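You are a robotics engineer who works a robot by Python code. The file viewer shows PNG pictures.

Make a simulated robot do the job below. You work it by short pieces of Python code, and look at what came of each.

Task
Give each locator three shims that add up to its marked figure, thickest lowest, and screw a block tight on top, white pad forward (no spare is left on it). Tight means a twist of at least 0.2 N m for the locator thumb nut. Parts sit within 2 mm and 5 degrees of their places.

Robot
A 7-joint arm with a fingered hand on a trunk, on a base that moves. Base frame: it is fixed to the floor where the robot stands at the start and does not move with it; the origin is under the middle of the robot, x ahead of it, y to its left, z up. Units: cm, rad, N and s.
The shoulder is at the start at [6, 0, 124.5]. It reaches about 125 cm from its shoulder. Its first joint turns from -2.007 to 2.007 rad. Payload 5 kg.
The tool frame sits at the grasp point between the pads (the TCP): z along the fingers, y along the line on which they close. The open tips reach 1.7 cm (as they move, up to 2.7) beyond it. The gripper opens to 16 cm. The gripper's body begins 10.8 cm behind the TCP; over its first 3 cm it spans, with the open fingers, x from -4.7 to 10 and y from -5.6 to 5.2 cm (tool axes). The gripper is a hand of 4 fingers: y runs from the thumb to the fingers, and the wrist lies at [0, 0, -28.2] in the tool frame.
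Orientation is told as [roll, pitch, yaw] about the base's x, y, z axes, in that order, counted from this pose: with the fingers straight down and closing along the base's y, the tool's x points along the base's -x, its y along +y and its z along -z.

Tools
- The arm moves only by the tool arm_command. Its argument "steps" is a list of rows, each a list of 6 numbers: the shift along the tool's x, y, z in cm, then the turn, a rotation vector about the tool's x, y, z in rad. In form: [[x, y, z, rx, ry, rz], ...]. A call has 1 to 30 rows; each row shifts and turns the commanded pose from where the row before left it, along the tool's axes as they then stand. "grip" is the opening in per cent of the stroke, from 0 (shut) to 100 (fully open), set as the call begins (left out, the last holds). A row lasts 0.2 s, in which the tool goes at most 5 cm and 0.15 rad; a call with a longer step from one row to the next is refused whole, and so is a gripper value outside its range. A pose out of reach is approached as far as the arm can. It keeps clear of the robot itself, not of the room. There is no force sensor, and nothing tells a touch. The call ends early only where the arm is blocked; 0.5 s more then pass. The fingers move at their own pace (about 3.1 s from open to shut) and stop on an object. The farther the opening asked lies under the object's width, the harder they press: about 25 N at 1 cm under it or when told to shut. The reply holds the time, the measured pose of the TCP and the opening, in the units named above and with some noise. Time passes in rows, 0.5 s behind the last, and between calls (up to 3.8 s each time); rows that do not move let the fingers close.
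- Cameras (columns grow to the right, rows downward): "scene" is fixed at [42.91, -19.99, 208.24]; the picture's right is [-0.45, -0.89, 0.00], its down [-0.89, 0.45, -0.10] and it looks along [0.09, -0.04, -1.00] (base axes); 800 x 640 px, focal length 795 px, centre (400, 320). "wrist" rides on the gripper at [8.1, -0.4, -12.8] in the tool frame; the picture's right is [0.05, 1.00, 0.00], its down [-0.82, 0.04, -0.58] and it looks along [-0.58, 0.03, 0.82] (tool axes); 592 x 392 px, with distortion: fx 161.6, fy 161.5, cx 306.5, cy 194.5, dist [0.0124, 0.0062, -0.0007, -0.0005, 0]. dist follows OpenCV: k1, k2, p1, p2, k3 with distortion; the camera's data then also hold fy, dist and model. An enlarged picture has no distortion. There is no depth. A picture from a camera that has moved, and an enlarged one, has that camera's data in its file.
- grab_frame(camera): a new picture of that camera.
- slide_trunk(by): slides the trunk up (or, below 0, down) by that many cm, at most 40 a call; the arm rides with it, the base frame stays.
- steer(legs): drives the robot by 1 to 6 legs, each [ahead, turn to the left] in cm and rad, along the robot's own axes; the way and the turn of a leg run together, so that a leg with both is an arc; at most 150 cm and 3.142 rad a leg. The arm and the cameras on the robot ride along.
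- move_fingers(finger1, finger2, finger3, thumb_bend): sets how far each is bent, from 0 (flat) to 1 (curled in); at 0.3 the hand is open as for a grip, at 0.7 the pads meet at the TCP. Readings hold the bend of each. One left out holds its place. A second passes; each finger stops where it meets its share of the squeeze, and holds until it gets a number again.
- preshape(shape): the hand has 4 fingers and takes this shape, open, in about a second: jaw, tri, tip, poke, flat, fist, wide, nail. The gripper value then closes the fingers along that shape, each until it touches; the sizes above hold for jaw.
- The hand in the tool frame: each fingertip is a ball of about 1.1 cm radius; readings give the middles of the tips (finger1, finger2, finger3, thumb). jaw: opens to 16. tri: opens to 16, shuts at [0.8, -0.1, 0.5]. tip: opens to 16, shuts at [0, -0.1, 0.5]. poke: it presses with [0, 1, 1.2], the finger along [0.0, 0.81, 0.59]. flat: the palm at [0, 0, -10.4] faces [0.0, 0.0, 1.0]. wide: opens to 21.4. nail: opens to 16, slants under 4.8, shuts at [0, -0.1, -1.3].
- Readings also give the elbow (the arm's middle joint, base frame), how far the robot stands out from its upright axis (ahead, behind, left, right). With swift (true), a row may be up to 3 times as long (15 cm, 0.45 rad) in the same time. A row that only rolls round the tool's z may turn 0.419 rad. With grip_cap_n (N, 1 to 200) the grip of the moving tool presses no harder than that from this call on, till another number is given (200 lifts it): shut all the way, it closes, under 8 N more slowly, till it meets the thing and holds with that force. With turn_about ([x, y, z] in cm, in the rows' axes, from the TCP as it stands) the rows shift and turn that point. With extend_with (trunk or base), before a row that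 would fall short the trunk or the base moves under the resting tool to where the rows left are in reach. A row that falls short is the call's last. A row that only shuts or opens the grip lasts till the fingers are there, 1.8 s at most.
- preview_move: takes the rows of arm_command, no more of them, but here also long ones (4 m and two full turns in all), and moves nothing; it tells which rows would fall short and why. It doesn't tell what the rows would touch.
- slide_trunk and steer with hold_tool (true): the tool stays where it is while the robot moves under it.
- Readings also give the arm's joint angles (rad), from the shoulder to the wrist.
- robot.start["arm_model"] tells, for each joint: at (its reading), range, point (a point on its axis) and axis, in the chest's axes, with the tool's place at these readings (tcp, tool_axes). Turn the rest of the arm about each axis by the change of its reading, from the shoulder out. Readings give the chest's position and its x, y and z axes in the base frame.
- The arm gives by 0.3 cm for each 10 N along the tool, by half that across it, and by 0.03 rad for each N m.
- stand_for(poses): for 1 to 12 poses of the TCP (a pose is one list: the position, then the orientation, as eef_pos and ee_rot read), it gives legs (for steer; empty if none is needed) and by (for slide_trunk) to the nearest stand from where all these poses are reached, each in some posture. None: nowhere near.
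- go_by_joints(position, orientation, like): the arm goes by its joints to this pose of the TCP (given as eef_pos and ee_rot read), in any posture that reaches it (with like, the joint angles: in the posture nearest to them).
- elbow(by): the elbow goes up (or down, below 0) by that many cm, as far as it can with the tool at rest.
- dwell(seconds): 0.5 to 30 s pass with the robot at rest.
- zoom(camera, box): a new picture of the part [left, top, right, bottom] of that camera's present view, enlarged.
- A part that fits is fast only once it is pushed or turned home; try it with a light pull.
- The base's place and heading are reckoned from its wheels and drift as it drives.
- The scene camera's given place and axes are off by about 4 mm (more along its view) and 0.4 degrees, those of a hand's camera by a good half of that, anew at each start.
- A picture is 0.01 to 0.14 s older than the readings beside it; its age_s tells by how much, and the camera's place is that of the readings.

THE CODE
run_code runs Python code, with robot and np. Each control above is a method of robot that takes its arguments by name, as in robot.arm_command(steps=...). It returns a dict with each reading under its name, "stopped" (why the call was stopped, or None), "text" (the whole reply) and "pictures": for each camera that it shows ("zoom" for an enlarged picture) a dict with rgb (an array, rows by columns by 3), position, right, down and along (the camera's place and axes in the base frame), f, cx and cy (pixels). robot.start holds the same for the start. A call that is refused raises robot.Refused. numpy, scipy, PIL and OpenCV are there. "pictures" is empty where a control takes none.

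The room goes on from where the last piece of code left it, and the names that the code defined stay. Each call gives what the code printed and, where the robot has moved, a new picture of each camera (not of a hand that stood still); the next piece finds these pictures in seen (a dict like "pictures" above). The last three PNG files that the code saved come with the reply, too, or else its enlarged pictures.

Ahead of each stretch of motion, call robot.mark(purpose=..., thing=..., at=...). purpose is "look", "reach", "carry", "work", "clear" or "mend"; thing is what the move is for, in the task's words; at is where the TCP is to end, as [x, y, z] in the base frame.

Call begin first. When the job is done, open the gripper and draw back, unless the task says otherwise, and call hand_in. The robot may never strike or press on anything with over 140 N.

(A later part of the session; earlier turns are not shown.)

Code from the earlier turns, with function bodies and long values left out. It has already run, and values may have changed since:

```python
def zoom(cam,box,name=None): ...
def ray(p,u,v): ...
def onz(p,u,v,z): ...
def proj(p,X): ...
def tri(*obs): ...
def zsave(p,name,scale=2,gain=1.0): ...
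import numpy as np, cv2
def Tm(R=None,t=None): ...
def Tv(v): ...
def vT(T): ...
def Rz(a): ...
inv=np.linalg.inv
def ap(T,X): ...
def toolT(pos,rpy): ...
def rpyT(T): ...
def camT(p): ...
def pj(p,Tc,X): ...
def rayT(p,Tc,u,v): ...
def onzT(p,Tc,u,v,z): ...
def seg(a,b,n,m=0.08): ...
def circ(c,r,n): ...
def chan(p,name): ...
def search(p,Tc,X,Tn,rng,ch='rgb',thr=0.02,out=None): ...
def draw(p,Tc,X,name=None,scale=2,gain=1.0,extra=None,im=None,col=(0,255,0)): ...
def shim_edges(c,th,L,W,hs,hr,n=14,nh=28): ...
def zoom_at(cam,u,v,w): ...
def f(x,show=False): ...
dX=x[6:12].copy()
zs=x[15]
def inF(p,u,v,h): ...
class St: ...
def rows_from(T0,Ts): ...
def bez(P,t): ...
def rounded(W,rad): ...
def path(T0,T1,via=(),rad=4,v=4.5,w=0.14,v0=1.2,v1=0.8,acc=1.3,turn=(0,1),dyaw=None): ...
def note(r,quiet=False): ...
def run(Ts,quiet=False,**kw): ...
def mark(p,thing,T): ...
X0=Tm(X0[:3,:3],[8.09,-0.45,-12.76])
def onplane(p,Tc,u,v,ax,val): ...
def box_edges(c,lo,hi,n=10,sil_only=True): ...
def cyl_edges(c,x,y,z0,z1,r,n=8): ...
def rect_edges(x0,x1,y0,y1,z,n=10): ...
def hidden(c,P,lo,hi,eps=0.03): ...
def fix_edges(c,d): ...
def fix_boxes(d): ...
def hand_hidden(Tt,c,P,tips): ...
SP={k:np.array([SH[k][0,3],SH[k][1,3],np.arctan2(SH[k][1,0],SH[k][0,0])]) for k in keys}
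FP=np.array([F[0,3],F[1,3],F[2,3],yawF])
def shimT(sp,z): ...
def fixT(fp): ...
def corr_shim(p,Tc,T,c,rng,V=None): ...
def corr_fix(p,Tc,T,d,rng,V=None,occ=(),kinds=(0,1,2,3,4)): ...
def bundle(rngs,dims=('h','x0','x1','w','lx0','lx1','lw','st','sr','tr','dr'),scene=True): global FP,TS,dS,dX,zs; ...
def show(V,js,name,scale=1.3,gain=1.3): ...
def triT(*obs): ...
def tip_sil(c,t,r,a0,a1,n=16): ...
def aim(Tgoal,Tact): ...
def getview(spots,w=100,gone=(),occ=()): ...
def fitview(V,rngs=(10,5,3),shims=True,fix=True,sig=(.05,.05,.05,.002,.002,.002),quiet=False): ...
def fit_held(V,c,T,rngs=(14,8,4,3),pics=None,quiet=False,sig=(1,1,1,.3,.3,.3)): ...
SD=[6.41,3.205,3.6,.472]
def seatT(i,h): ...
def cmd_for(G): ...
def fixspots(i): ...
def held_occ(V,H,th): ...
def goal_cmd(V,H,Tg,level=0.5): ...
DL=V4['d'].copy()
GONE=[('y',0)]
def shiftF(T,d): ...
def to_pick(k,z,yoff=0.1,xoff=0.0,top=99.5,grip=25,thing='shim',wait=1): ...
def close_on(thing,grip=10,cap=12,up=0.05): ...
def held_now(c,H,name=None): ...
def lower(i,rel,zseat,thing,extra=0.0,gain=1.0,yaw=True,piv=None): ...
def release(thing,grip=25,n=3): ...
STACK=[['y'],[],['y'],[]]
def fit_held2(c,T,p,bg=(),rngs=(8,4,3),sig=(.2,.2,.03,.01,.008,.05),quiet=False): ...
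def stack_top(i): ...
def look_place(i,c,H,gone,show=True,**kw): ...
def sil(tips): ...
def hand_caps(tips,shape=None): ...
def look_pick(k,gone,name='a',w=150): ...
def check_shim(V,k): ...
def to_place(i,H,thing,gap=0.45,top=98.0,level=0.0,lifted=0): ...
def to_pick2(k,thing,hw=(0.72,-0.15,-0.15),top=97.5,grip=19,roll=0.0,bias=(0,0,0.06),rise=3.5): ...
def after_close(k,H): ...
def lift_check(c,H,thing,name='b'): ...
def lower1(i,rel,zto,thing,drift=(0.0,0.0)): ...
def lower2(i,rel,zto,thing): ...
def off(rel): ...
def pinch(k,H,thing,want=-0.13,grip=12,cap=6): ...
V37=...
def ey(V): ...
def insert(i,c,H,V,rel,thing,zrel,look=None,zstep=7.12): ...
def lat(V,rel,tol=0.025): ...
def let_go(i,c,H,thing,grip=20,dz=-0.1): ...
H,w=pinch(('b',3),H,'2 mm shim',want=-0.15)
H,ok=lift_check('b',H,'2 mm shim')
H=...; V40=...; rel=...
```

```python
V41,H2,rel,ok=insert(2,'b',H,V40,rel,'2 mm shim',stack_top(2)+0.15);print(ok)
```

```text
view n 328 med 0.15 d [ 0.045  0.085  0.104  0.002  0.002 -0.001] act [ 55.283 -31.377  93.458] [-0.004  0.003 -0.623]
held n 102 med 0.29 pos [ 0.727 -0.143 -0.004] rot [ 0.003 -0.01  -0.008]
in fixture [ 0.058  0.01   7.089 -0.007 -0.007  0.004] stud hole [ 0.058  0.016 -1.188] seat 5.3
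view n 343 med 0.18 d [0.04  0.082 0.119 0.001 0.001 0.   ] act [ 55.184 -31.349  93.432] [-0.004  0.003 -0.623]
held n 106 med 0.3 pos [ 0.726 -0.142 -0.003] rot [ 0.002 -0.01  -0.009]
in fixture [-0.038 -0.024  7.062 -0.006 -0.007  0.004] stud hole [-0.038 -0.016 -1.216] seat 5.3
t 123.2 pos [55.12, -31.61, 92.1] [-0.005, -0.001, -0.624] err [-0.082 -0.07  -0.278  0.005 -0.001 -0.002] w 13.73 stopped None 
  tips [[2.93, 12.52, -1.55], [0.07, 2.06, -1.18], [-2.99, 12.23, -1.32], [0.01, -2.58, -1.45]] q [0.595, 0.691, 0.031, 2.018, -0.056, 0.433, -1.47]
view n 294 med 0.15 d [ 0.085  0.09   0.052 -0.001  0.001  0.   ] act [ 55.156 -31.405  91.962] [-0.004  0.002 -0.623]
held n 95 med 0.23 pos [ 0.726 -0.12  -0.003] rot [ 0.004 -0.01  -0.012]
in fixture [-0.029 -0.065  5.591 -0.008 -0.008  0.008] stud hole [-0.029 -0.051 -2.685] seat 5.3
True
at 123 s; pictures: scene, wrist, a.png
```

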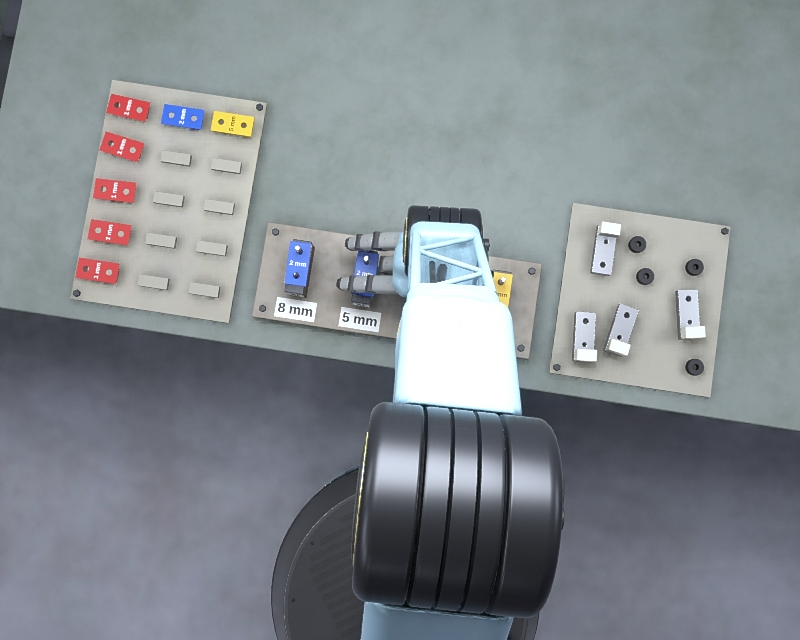

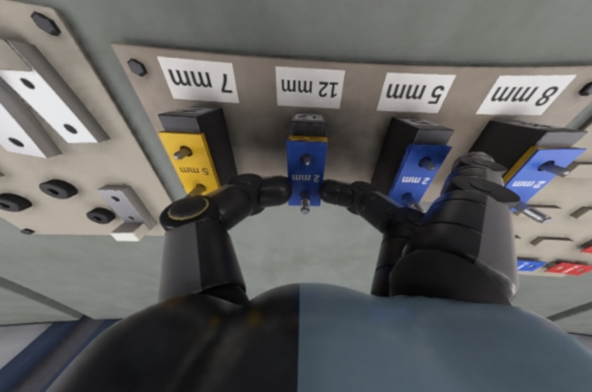

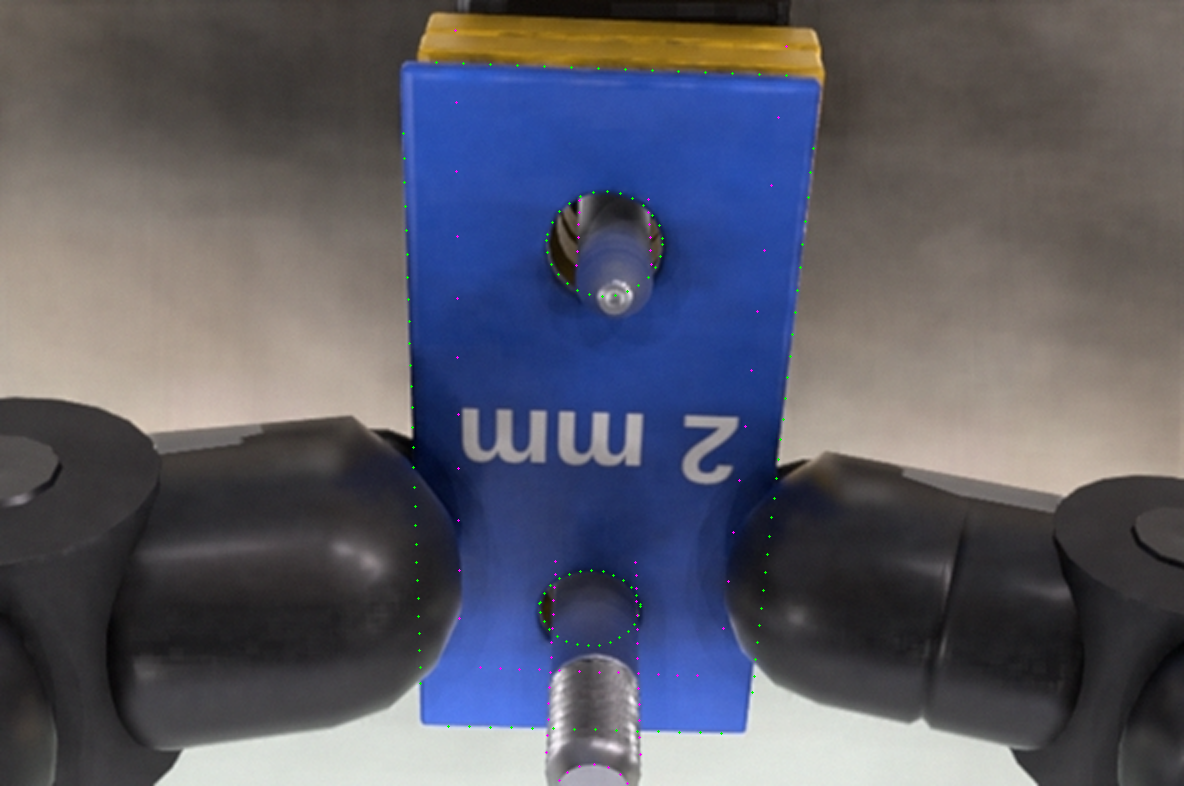

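```python
if let_go(2,'b',H,'2 mm shim',dz=-0.15,grip=21):
    to_pick2(('r',0),'1 mm shim',grip=19.5,rise=3.8,hw=(0.72,-0.15,-0.18),bias=(0,0,0.1))
    V42,H=look_pick(('r',0),GONE);check_shim(V42,('r',1))
```

```text
t 124.1 pos [55.1, -31.73, 91.87] [-0.004, 0.004, -0.624] err [-0.137 -0.179 -0.198  0.004  0.004 -0.002] w 2.67 stopped None 
  tips [[2.93, 12.52, -1.55], [0.04, 2.44, -1.23], [-3.04, 12.21, -1.17], [0.01, -2.73, -1.41]] q [0.595, 0.695, 0.031, 2.018, -0.056, 0.431, -1.47]
t 124.7 pos [55.12, -31.72, 91.88] [-0.004, 0.0, -0.62] err [-0.147 -0.159 -0.208  0.004 -0.    -0.006] w 3.28 stopped None 
  tips [[2.93, 12.52, -1.55], [0.06, 2.74, -1.19], [-3.03, 12.45, -1.43], [0.04, -2.96, -1.41]] q [0.595, 0.695, 0.031, 2.018, -0.056, 0.431, -1.47]
view n 280 med 0.2 d [ 0.099 -0.025  0.105  0.002  0.002  0.001] act [ 55.105 -31.401  91.768] [-0.004  0.003 -0.623]
held n 122 med 0.22 pos [ 0.667 -0.133  0.108] rot [ 0.002 -0.006 -0.031]
left at [-0.014 -0.104  5.286 -0.005 -0.004  0.027] seat 5.3
rows 20
t 129.2 pos [80.36, 14.22, 86.02] [0.001, 0.003, 0.95] err [ 0.096 -0.022 -0.097 -0.001  0.003  0.002] w 3.24 stopped None 
  tips [[2.93, 12.52, -1.55], [0.0, 2.67, -1.18], [-2.95, 12.39, -1.55], [-0.01, -3.08, -1.38]] q [0.044, 1.033, 0.358, 1.484, -0.476, 0.714, -2.002]
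view n 315 med 0.37 d [ 0.068  0.024 -0.018  0.001 -0.     0.   ] act [80.491 14.225 85.985] [0.003 0.003 0.949]
held n 144 med 0.2 pos [ 0.695 -0.024 -0.195] rot [ 0.003 -0.005 -0.002]
('r', 1) moved [ 0.015 -0.026 -0.043  0.006 -0.005  0.004]
at 129 s; pictures: scene, wrist, c.png, a.png
```

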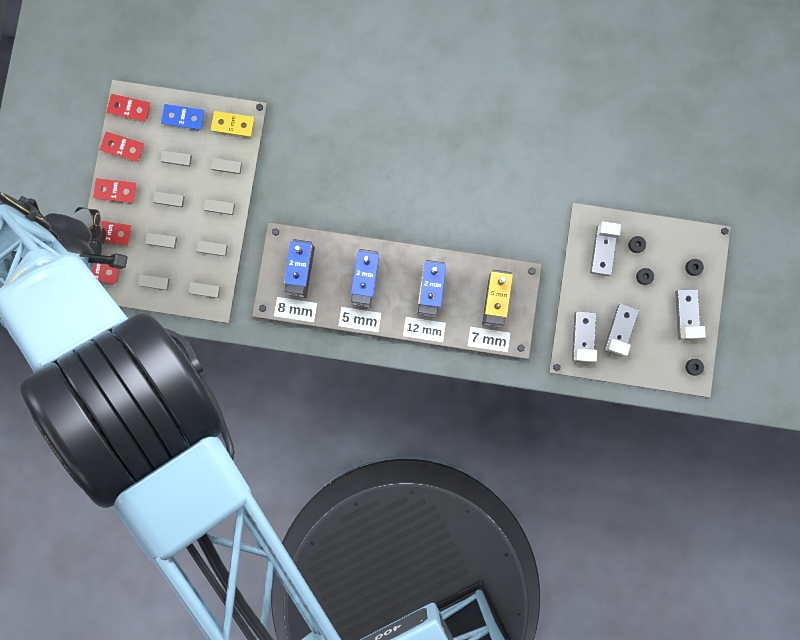

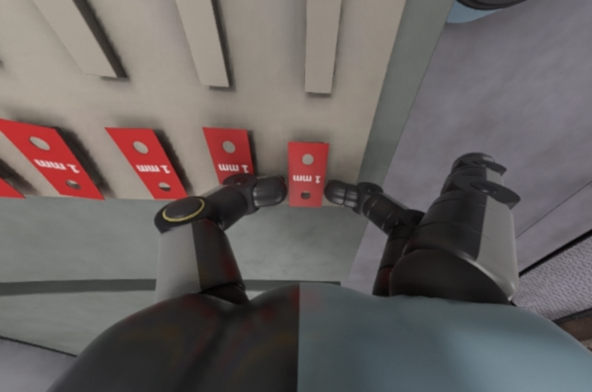

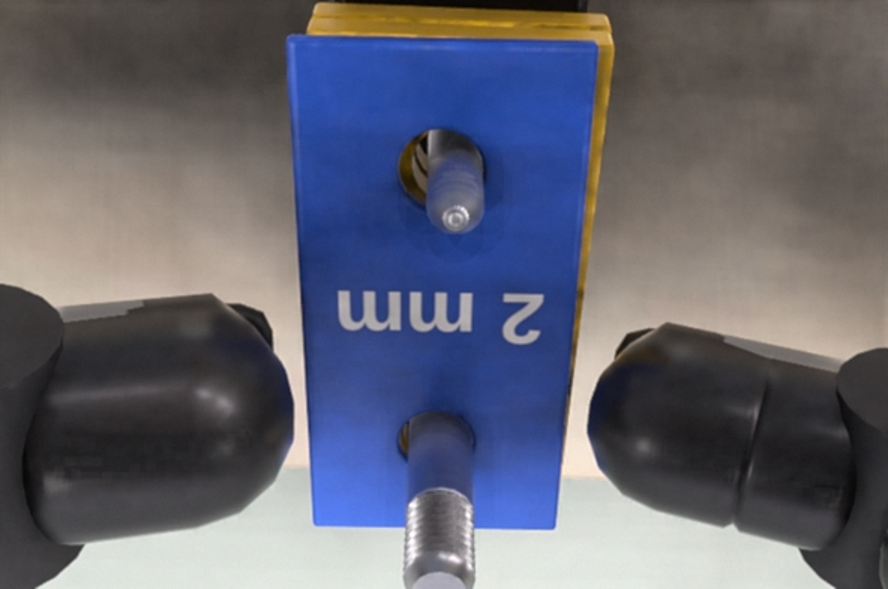

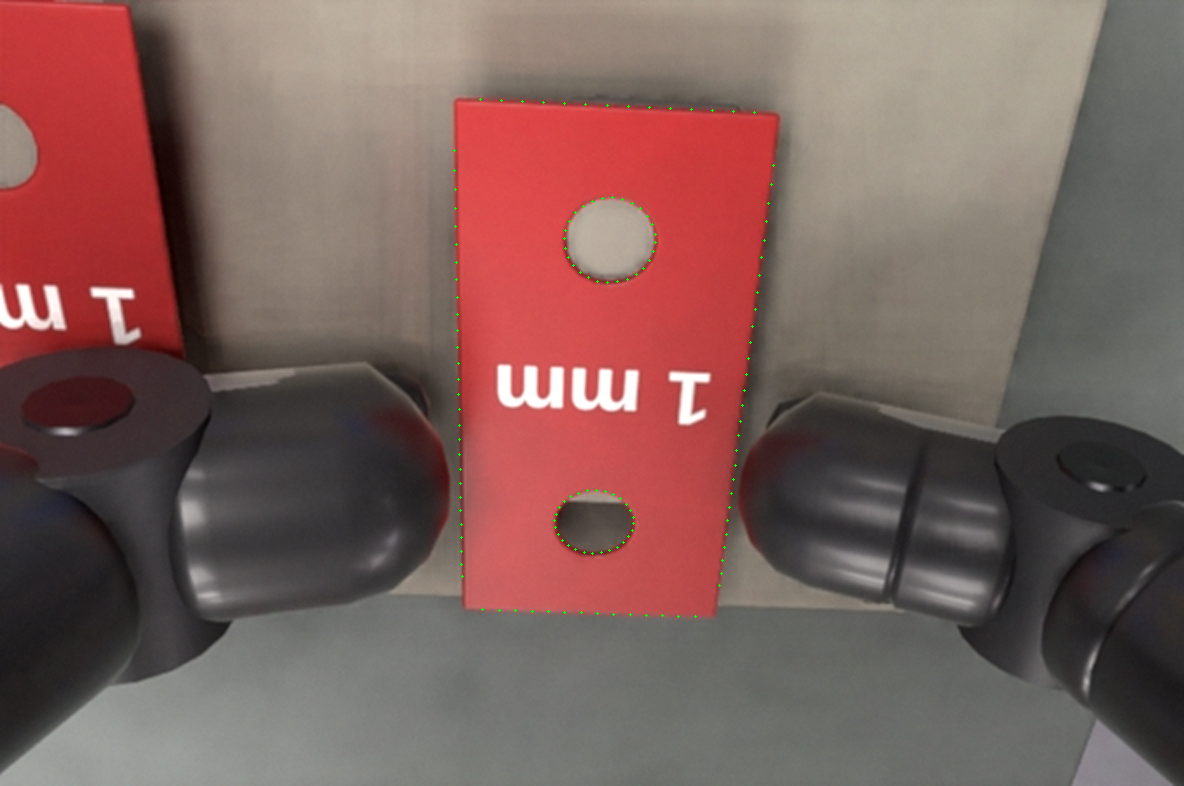

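```python
close_on('1 mm shim',grip=11,cap=6,up=0.0);print(St.r['bend'])
H=after_close(('r',0),H);GONE.append(('r',0))
assert 1.9<St.r['width']<2.7
H,ok=lift_check('r',H,'1 mm shim')
```

```text
t 130.8 pos [80.61, 14.26, 86.15] [0.002, 0.0, 0.952] err [-0.081 -0.203 -0.227 -0.002 -0.     0.   ] w 2.13 stopped None 
  tips [[3.04, 10.72, -0.23], [-0.03, 1.99, -1.23], [-3.09, 10.69, -0.21], [0.02, -2.36, -1.48]] q [0.044, 1.031, 0.358, 1.485, -0.476, 0.714, -2.002]
[0.17, 0.71, 0.17, 0.54]
view n 327 med 0.4 d [-0.043  0.036 -0.044  0.001  0.001 -0.   ] act [80.416 14.27  86.149] [0.004 0.002 0.95 ]
held n 120 med 0.2 pos [ 0.716 -0.235 -0.061] rot [ 0.002 -0.01   0.018]
moved [-0.02  -0.123  0.008  0.002 -0.007 -0.02 ] [0.17, 0.71, 0.17, 0.54]
t 131.9 pos [80.46, 14.25, 88.03] [0.002, 0.002, 0.952] err [ 0.014 -0.086 -0.107 -0.002  0.002  0.   ] w 1.86 stopped None 
  tips [[2.96, 9.88, 0.25], [-0.04, 1.88, -1.18], [-3.02, 9.95, 0.29], [0.0, -2.44, -1.41]] q [0.049, 1.004, 0.368, 1.494, -0.469, 0.735, -2.005]
[0.23, 0.72, 0.23, 0.55]
held n 115 med 0.3 pos [ 0.715 -0.291  0.003] rot [-0.011 -0.014  0.016]
slip [ 0.002 -0.056 -0.064  0.013 -0.004  0.003] True
at 132 s; pictures: scene, wrist, a.png, b.png
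```

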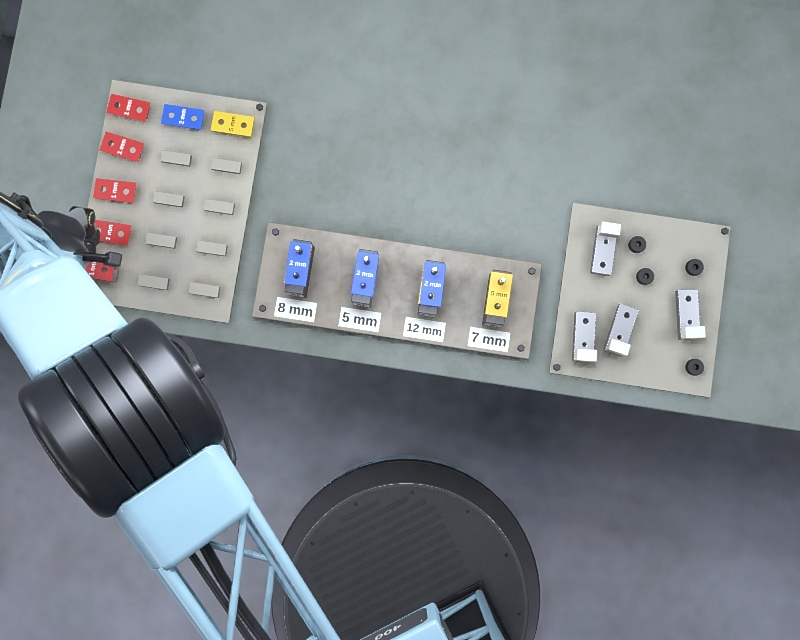

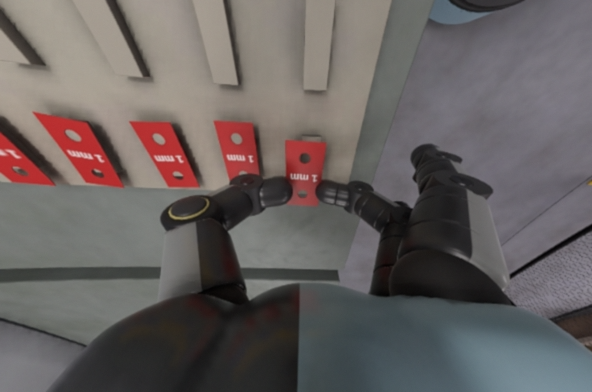

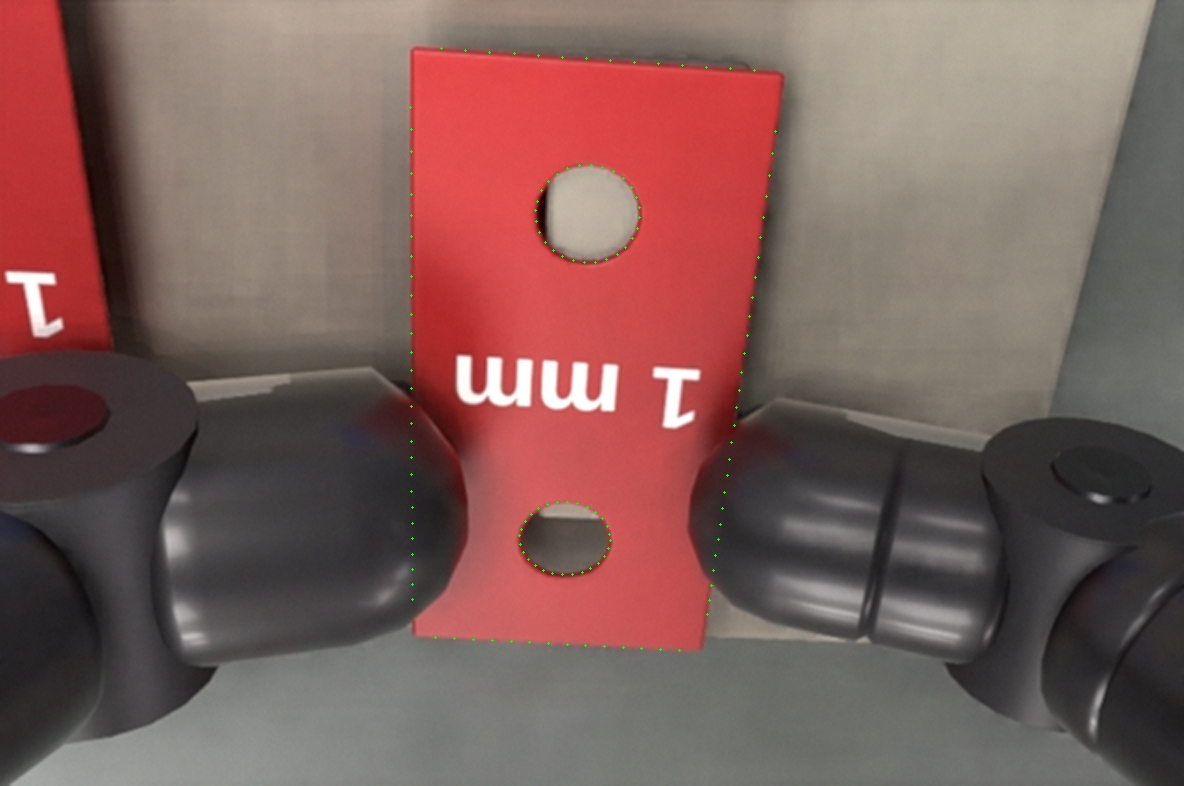

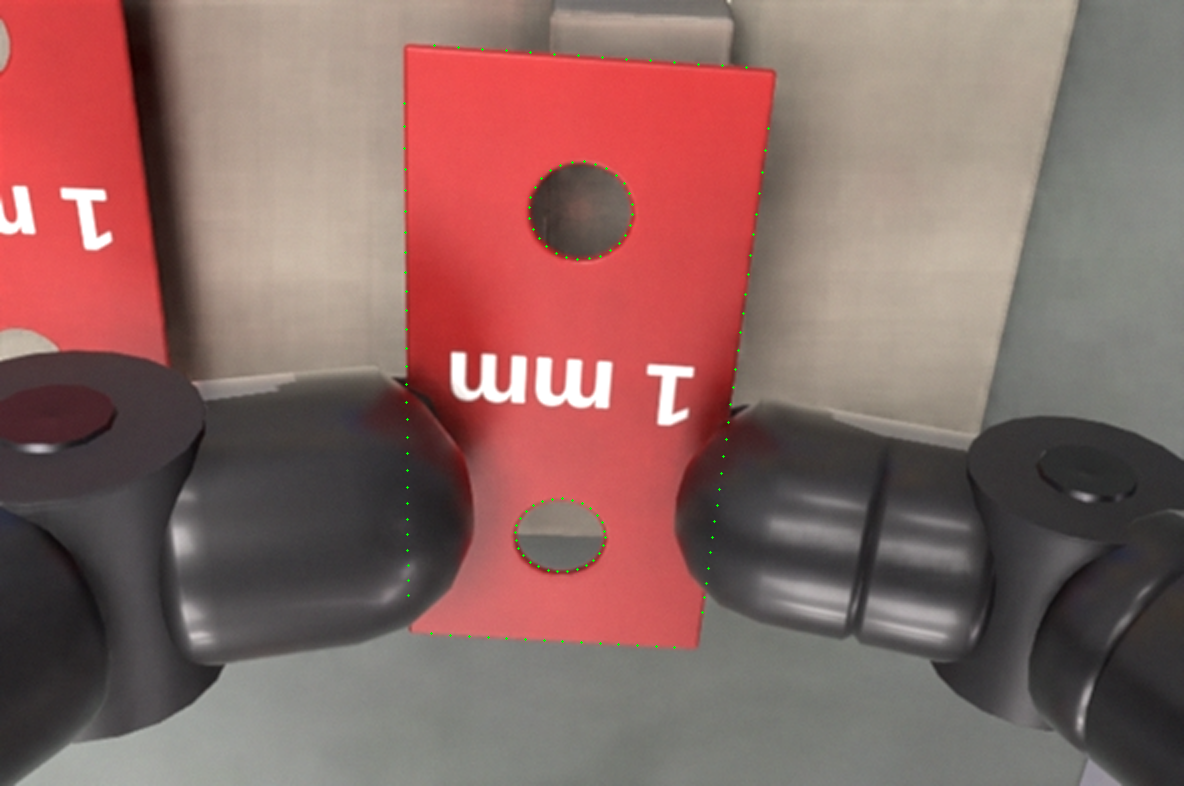

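```python
q=zoom_at('wrist',306,182,99);zsave(q,'a',3,2.0)
```

```text
at 132 s; pictures: a.png
```

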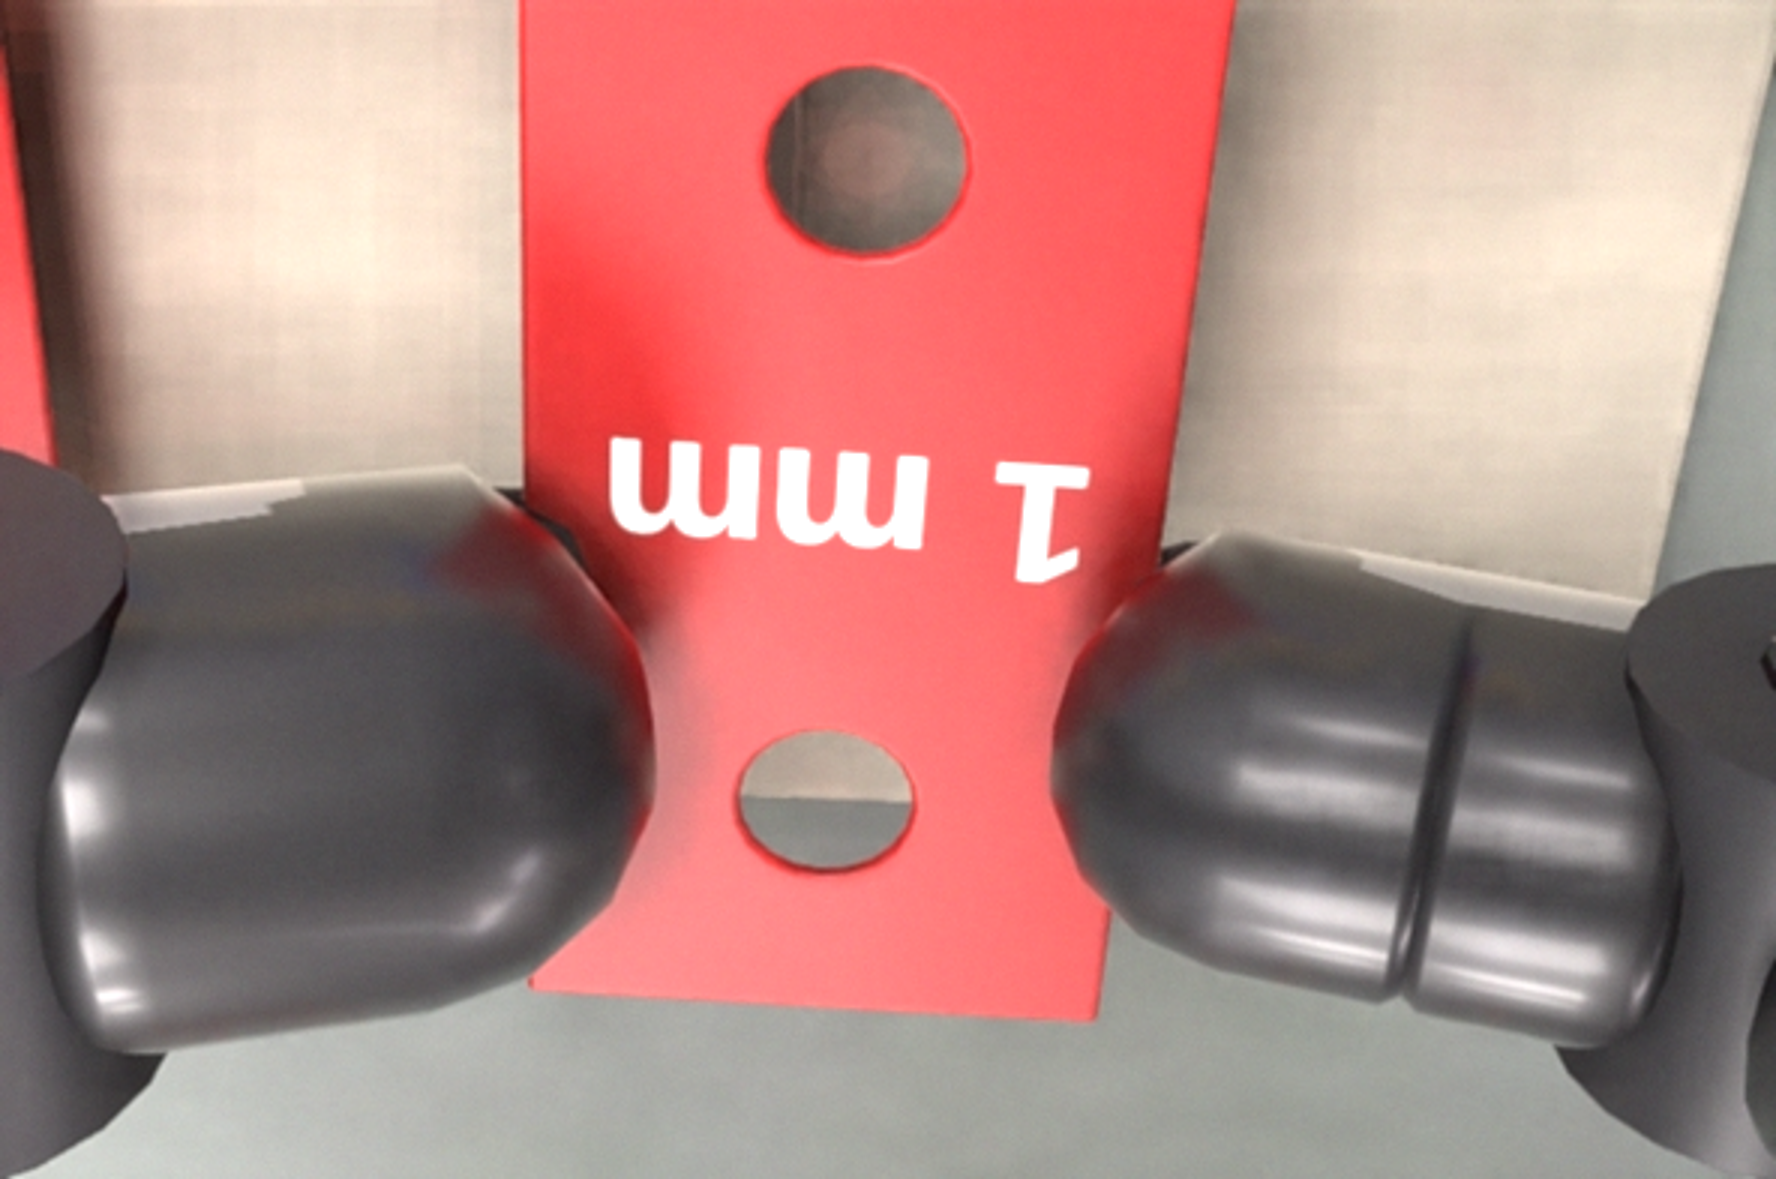

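```python
r=robot.dwell(seconds=1.0);note(r)
p=zoom_at('wrist',306,178,130);H2=fit_held2('r',H,p,rngs=(8,4,3),sig=(.3,.3,.2,.2,.2,.1));d=vT(inv(H)@H2);print(d)
if np.abs(d[:3]).max()<0.03 and np.abs(d[3:]).max()<0.012:
    H=H2;to_place(0,H,'1 mm shim',gap=0.35,lifted=2);print(St.r['bend'])
    V43,H,rel=look_place(0,'r',H,GONE,sig=(.2,.2,.04,.02,.02,.05))
```

```text
t 132.9 pos [80.47, 14.25, 88.03] [0.002, 0.003, 0.952] err [ 0.008 -0.094 -0.107 -0.002  0.003  0.   ] w 1.68 stopped None 
  tips [[2.95, 11.57, -0.74], [-0.01, 1.7, -1.18], [-2.99, 11.38, -0.49], [-0.01, -2.27, -1.4]] q [0.049, 1.005, 0.368, 1.494, -0.469, 0.735, -2.005]
held n 112 med 0.29 pos [ 0.719 -0.424  0.094] rot [-0.054 -0.009  0.018]
[-0.004 -0.134 -0.089  0.044  0.005 -0.002]
at 133 s; pictures: scene, wrist, 671_zoom.png
```

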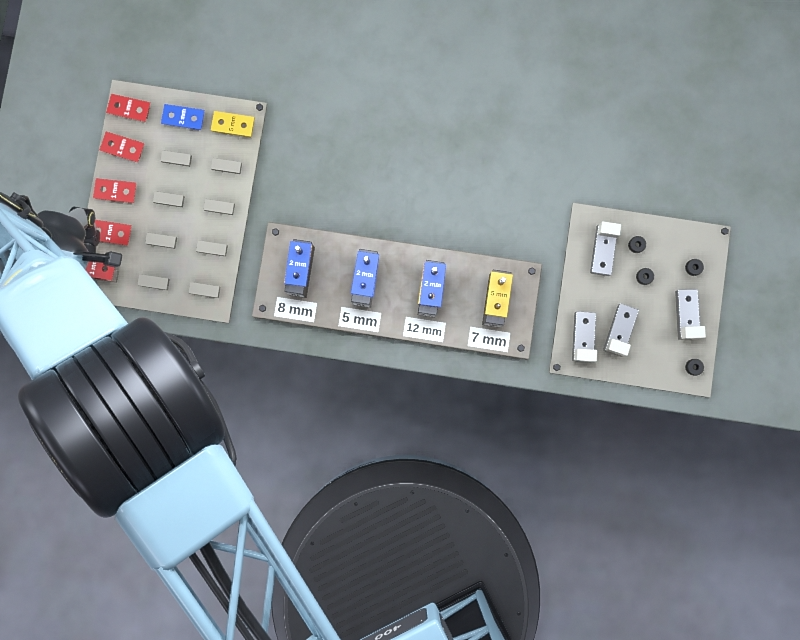

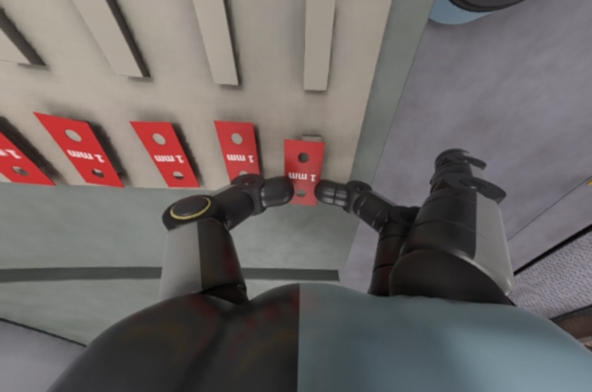

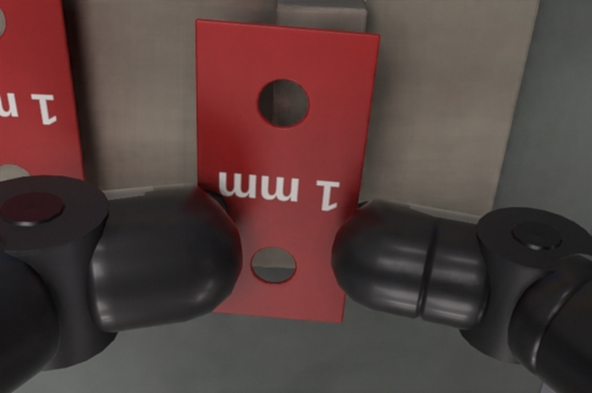

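```python
Ts=[St.C@Tm(t=[0,.55,.9]),St.C@Tm(t=[0,.8,1.55]),St.C@Tm(t=[0,.8,1.7])]
mark('mend','1 mm shim',Ts[-1]);run(Ts);print(St.r['bend'])
GONE.remove(('r',0))
H=after_close(('r',0),H2)
q=zoom_at('wrist',306,182,99);zsave(q,'b',2,2.0)
```

```text
t 133.8 pos [79.78, 14.62, 86.3] [0.002, 0.003, 0.952] err [ 0.107 -0.118 -0.077 -0.002  0.003  0.   ] w 1.85 stopped None 
  tips [[3.0, 12.5, -1.43], [0.01, 2.03, -1.22], [-2.98, 12.25, -1.18], [0.01, -2.24, -1.39]] q [0.038, 1.021, 0.358, 1.506, -0.478, 0.707, -1.99]
[0.02, 0.71, 0.03, 0.56]
view n 328 med 0.38 d [ 0.141  0.072 -0.125 -0.     0.001 -0.001] act [79.775 14.689 86.371] [0.004 0.003 0.949]
held n 119 med 0.21 pos [ 0.729 -0.123  0.109] rot [-0.049 -0.008  0.021]
moved [-0.064  0.756  0.061  0.053 -0.005 -0.024] [0.02, 0.71, 0.03, 0.56]
at 134 s; pictures: scene, wrist, a.png, b.png
```

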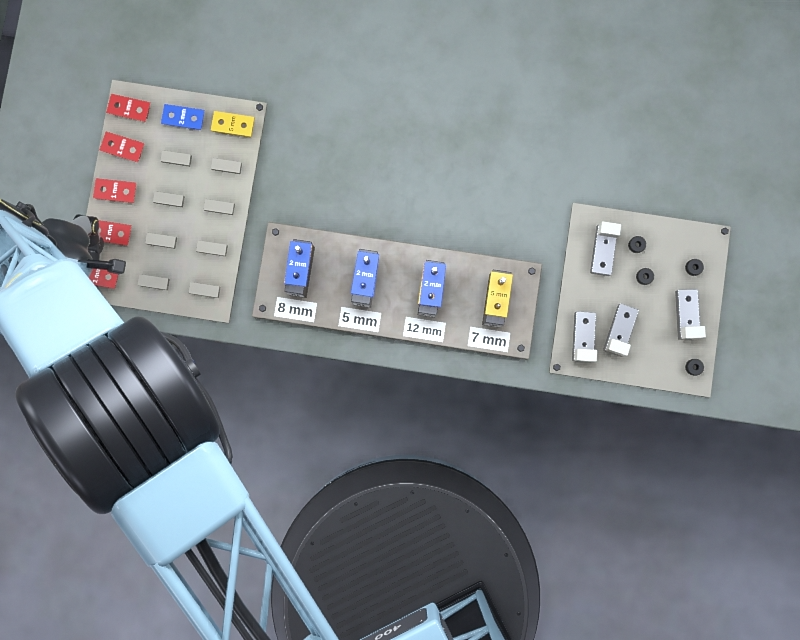

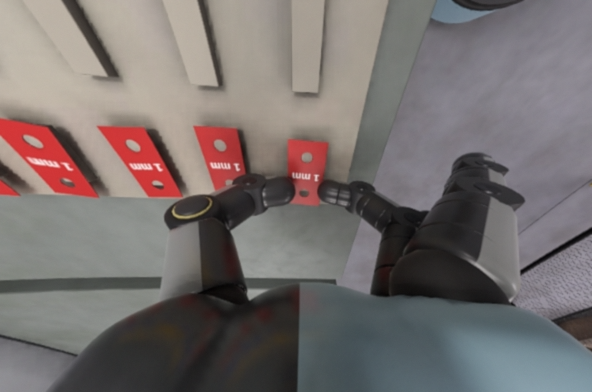

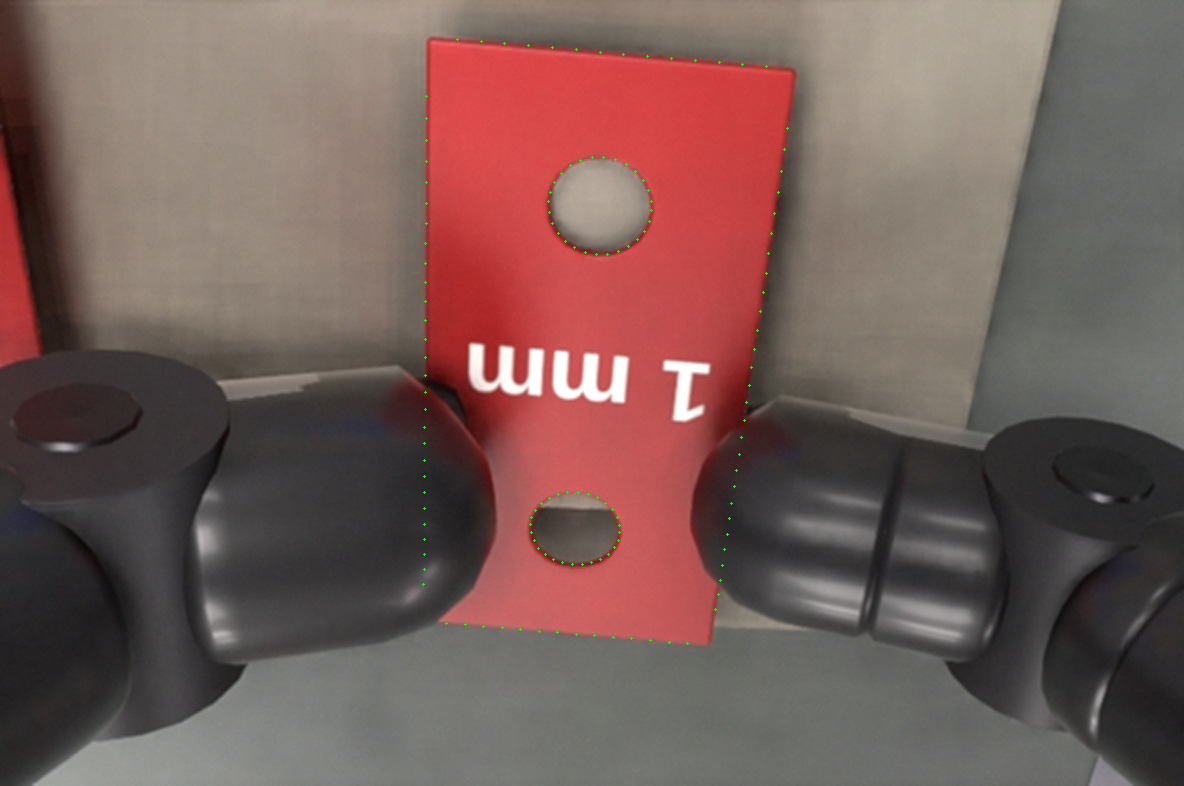

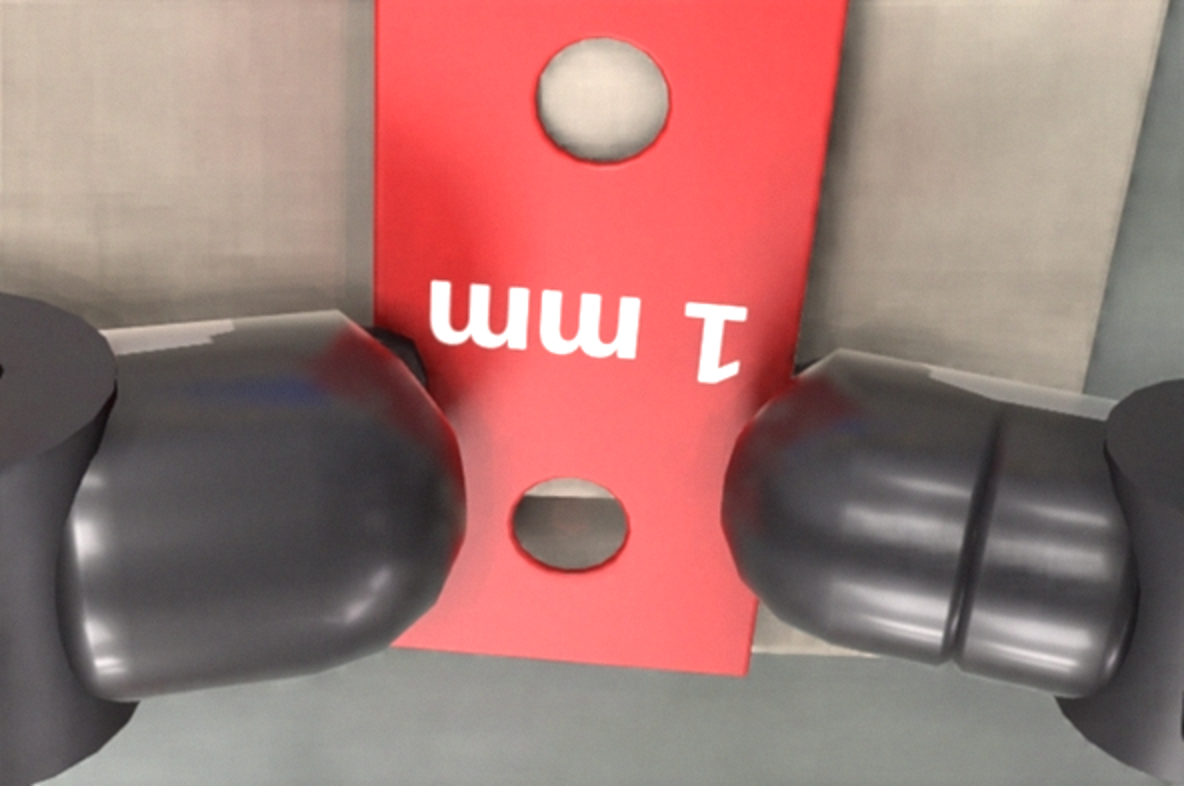

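```python
mark('mend','1 mm shim',St.C);run([St.C,St.C],grip=19.5)
V44=getview([(306,235),(230,150),(150,160),(100,170),(60,150)],gone=GONE+[('r',0)]);fitview(V44,sig=(.2,.2,.2,.003,.003,.003))
p=zoom_at('wrist',306,178,130);H=fit_held2('r',H,p,rngs=(20,14,8,4,3),sig=(.3,.3,.2,.1,.1,.1))
Tw=V44['A']@H;print('moved',vT(inv(shimT(SP['r',0],zs))@Tw))
draw(p,X0@Tv(dX),ap(H,shim_edges(ap(inv(H),X0[:3,3]),.1,*SD)[0]),'a',2,1.5)
q=zoom_at('wrist',306,182,99);zsave(q,'b',3,2.5)
```

```text
t 135.0 pos [79.77, 14.65, 86.31] [0.002, 0.003, 0.952] err [ 0.088 -0.092 -0.087 -0.002  0.003  0.   ] w 3.32 stopped None 
  tips [[3.0, 12.5, -1.43], [0.09, 2.71, -1.15], [-3.02, 12.36, -1.44], [0.01, -2.93, -1.44]] q [0.038, 1.021, 0.358, 1.506, -0.478, 0.707, -1.99]
view n 419 med 0.35 d [ 0.141  0.079 -0.13  -0.     0.002 -0.001] act [79.772 14.717 86.388] [0.004 0.003 0.95 ]
held n 34 med 0.22 pos [0.782 0.226 0.094] rot [ 0.355 -0.003 -0.02 ]
moved [-0.095  1.124  0.094 -0.351  0.001  0.018]
at 135 s; pictures: scene, wrist, a.png, b.png
```

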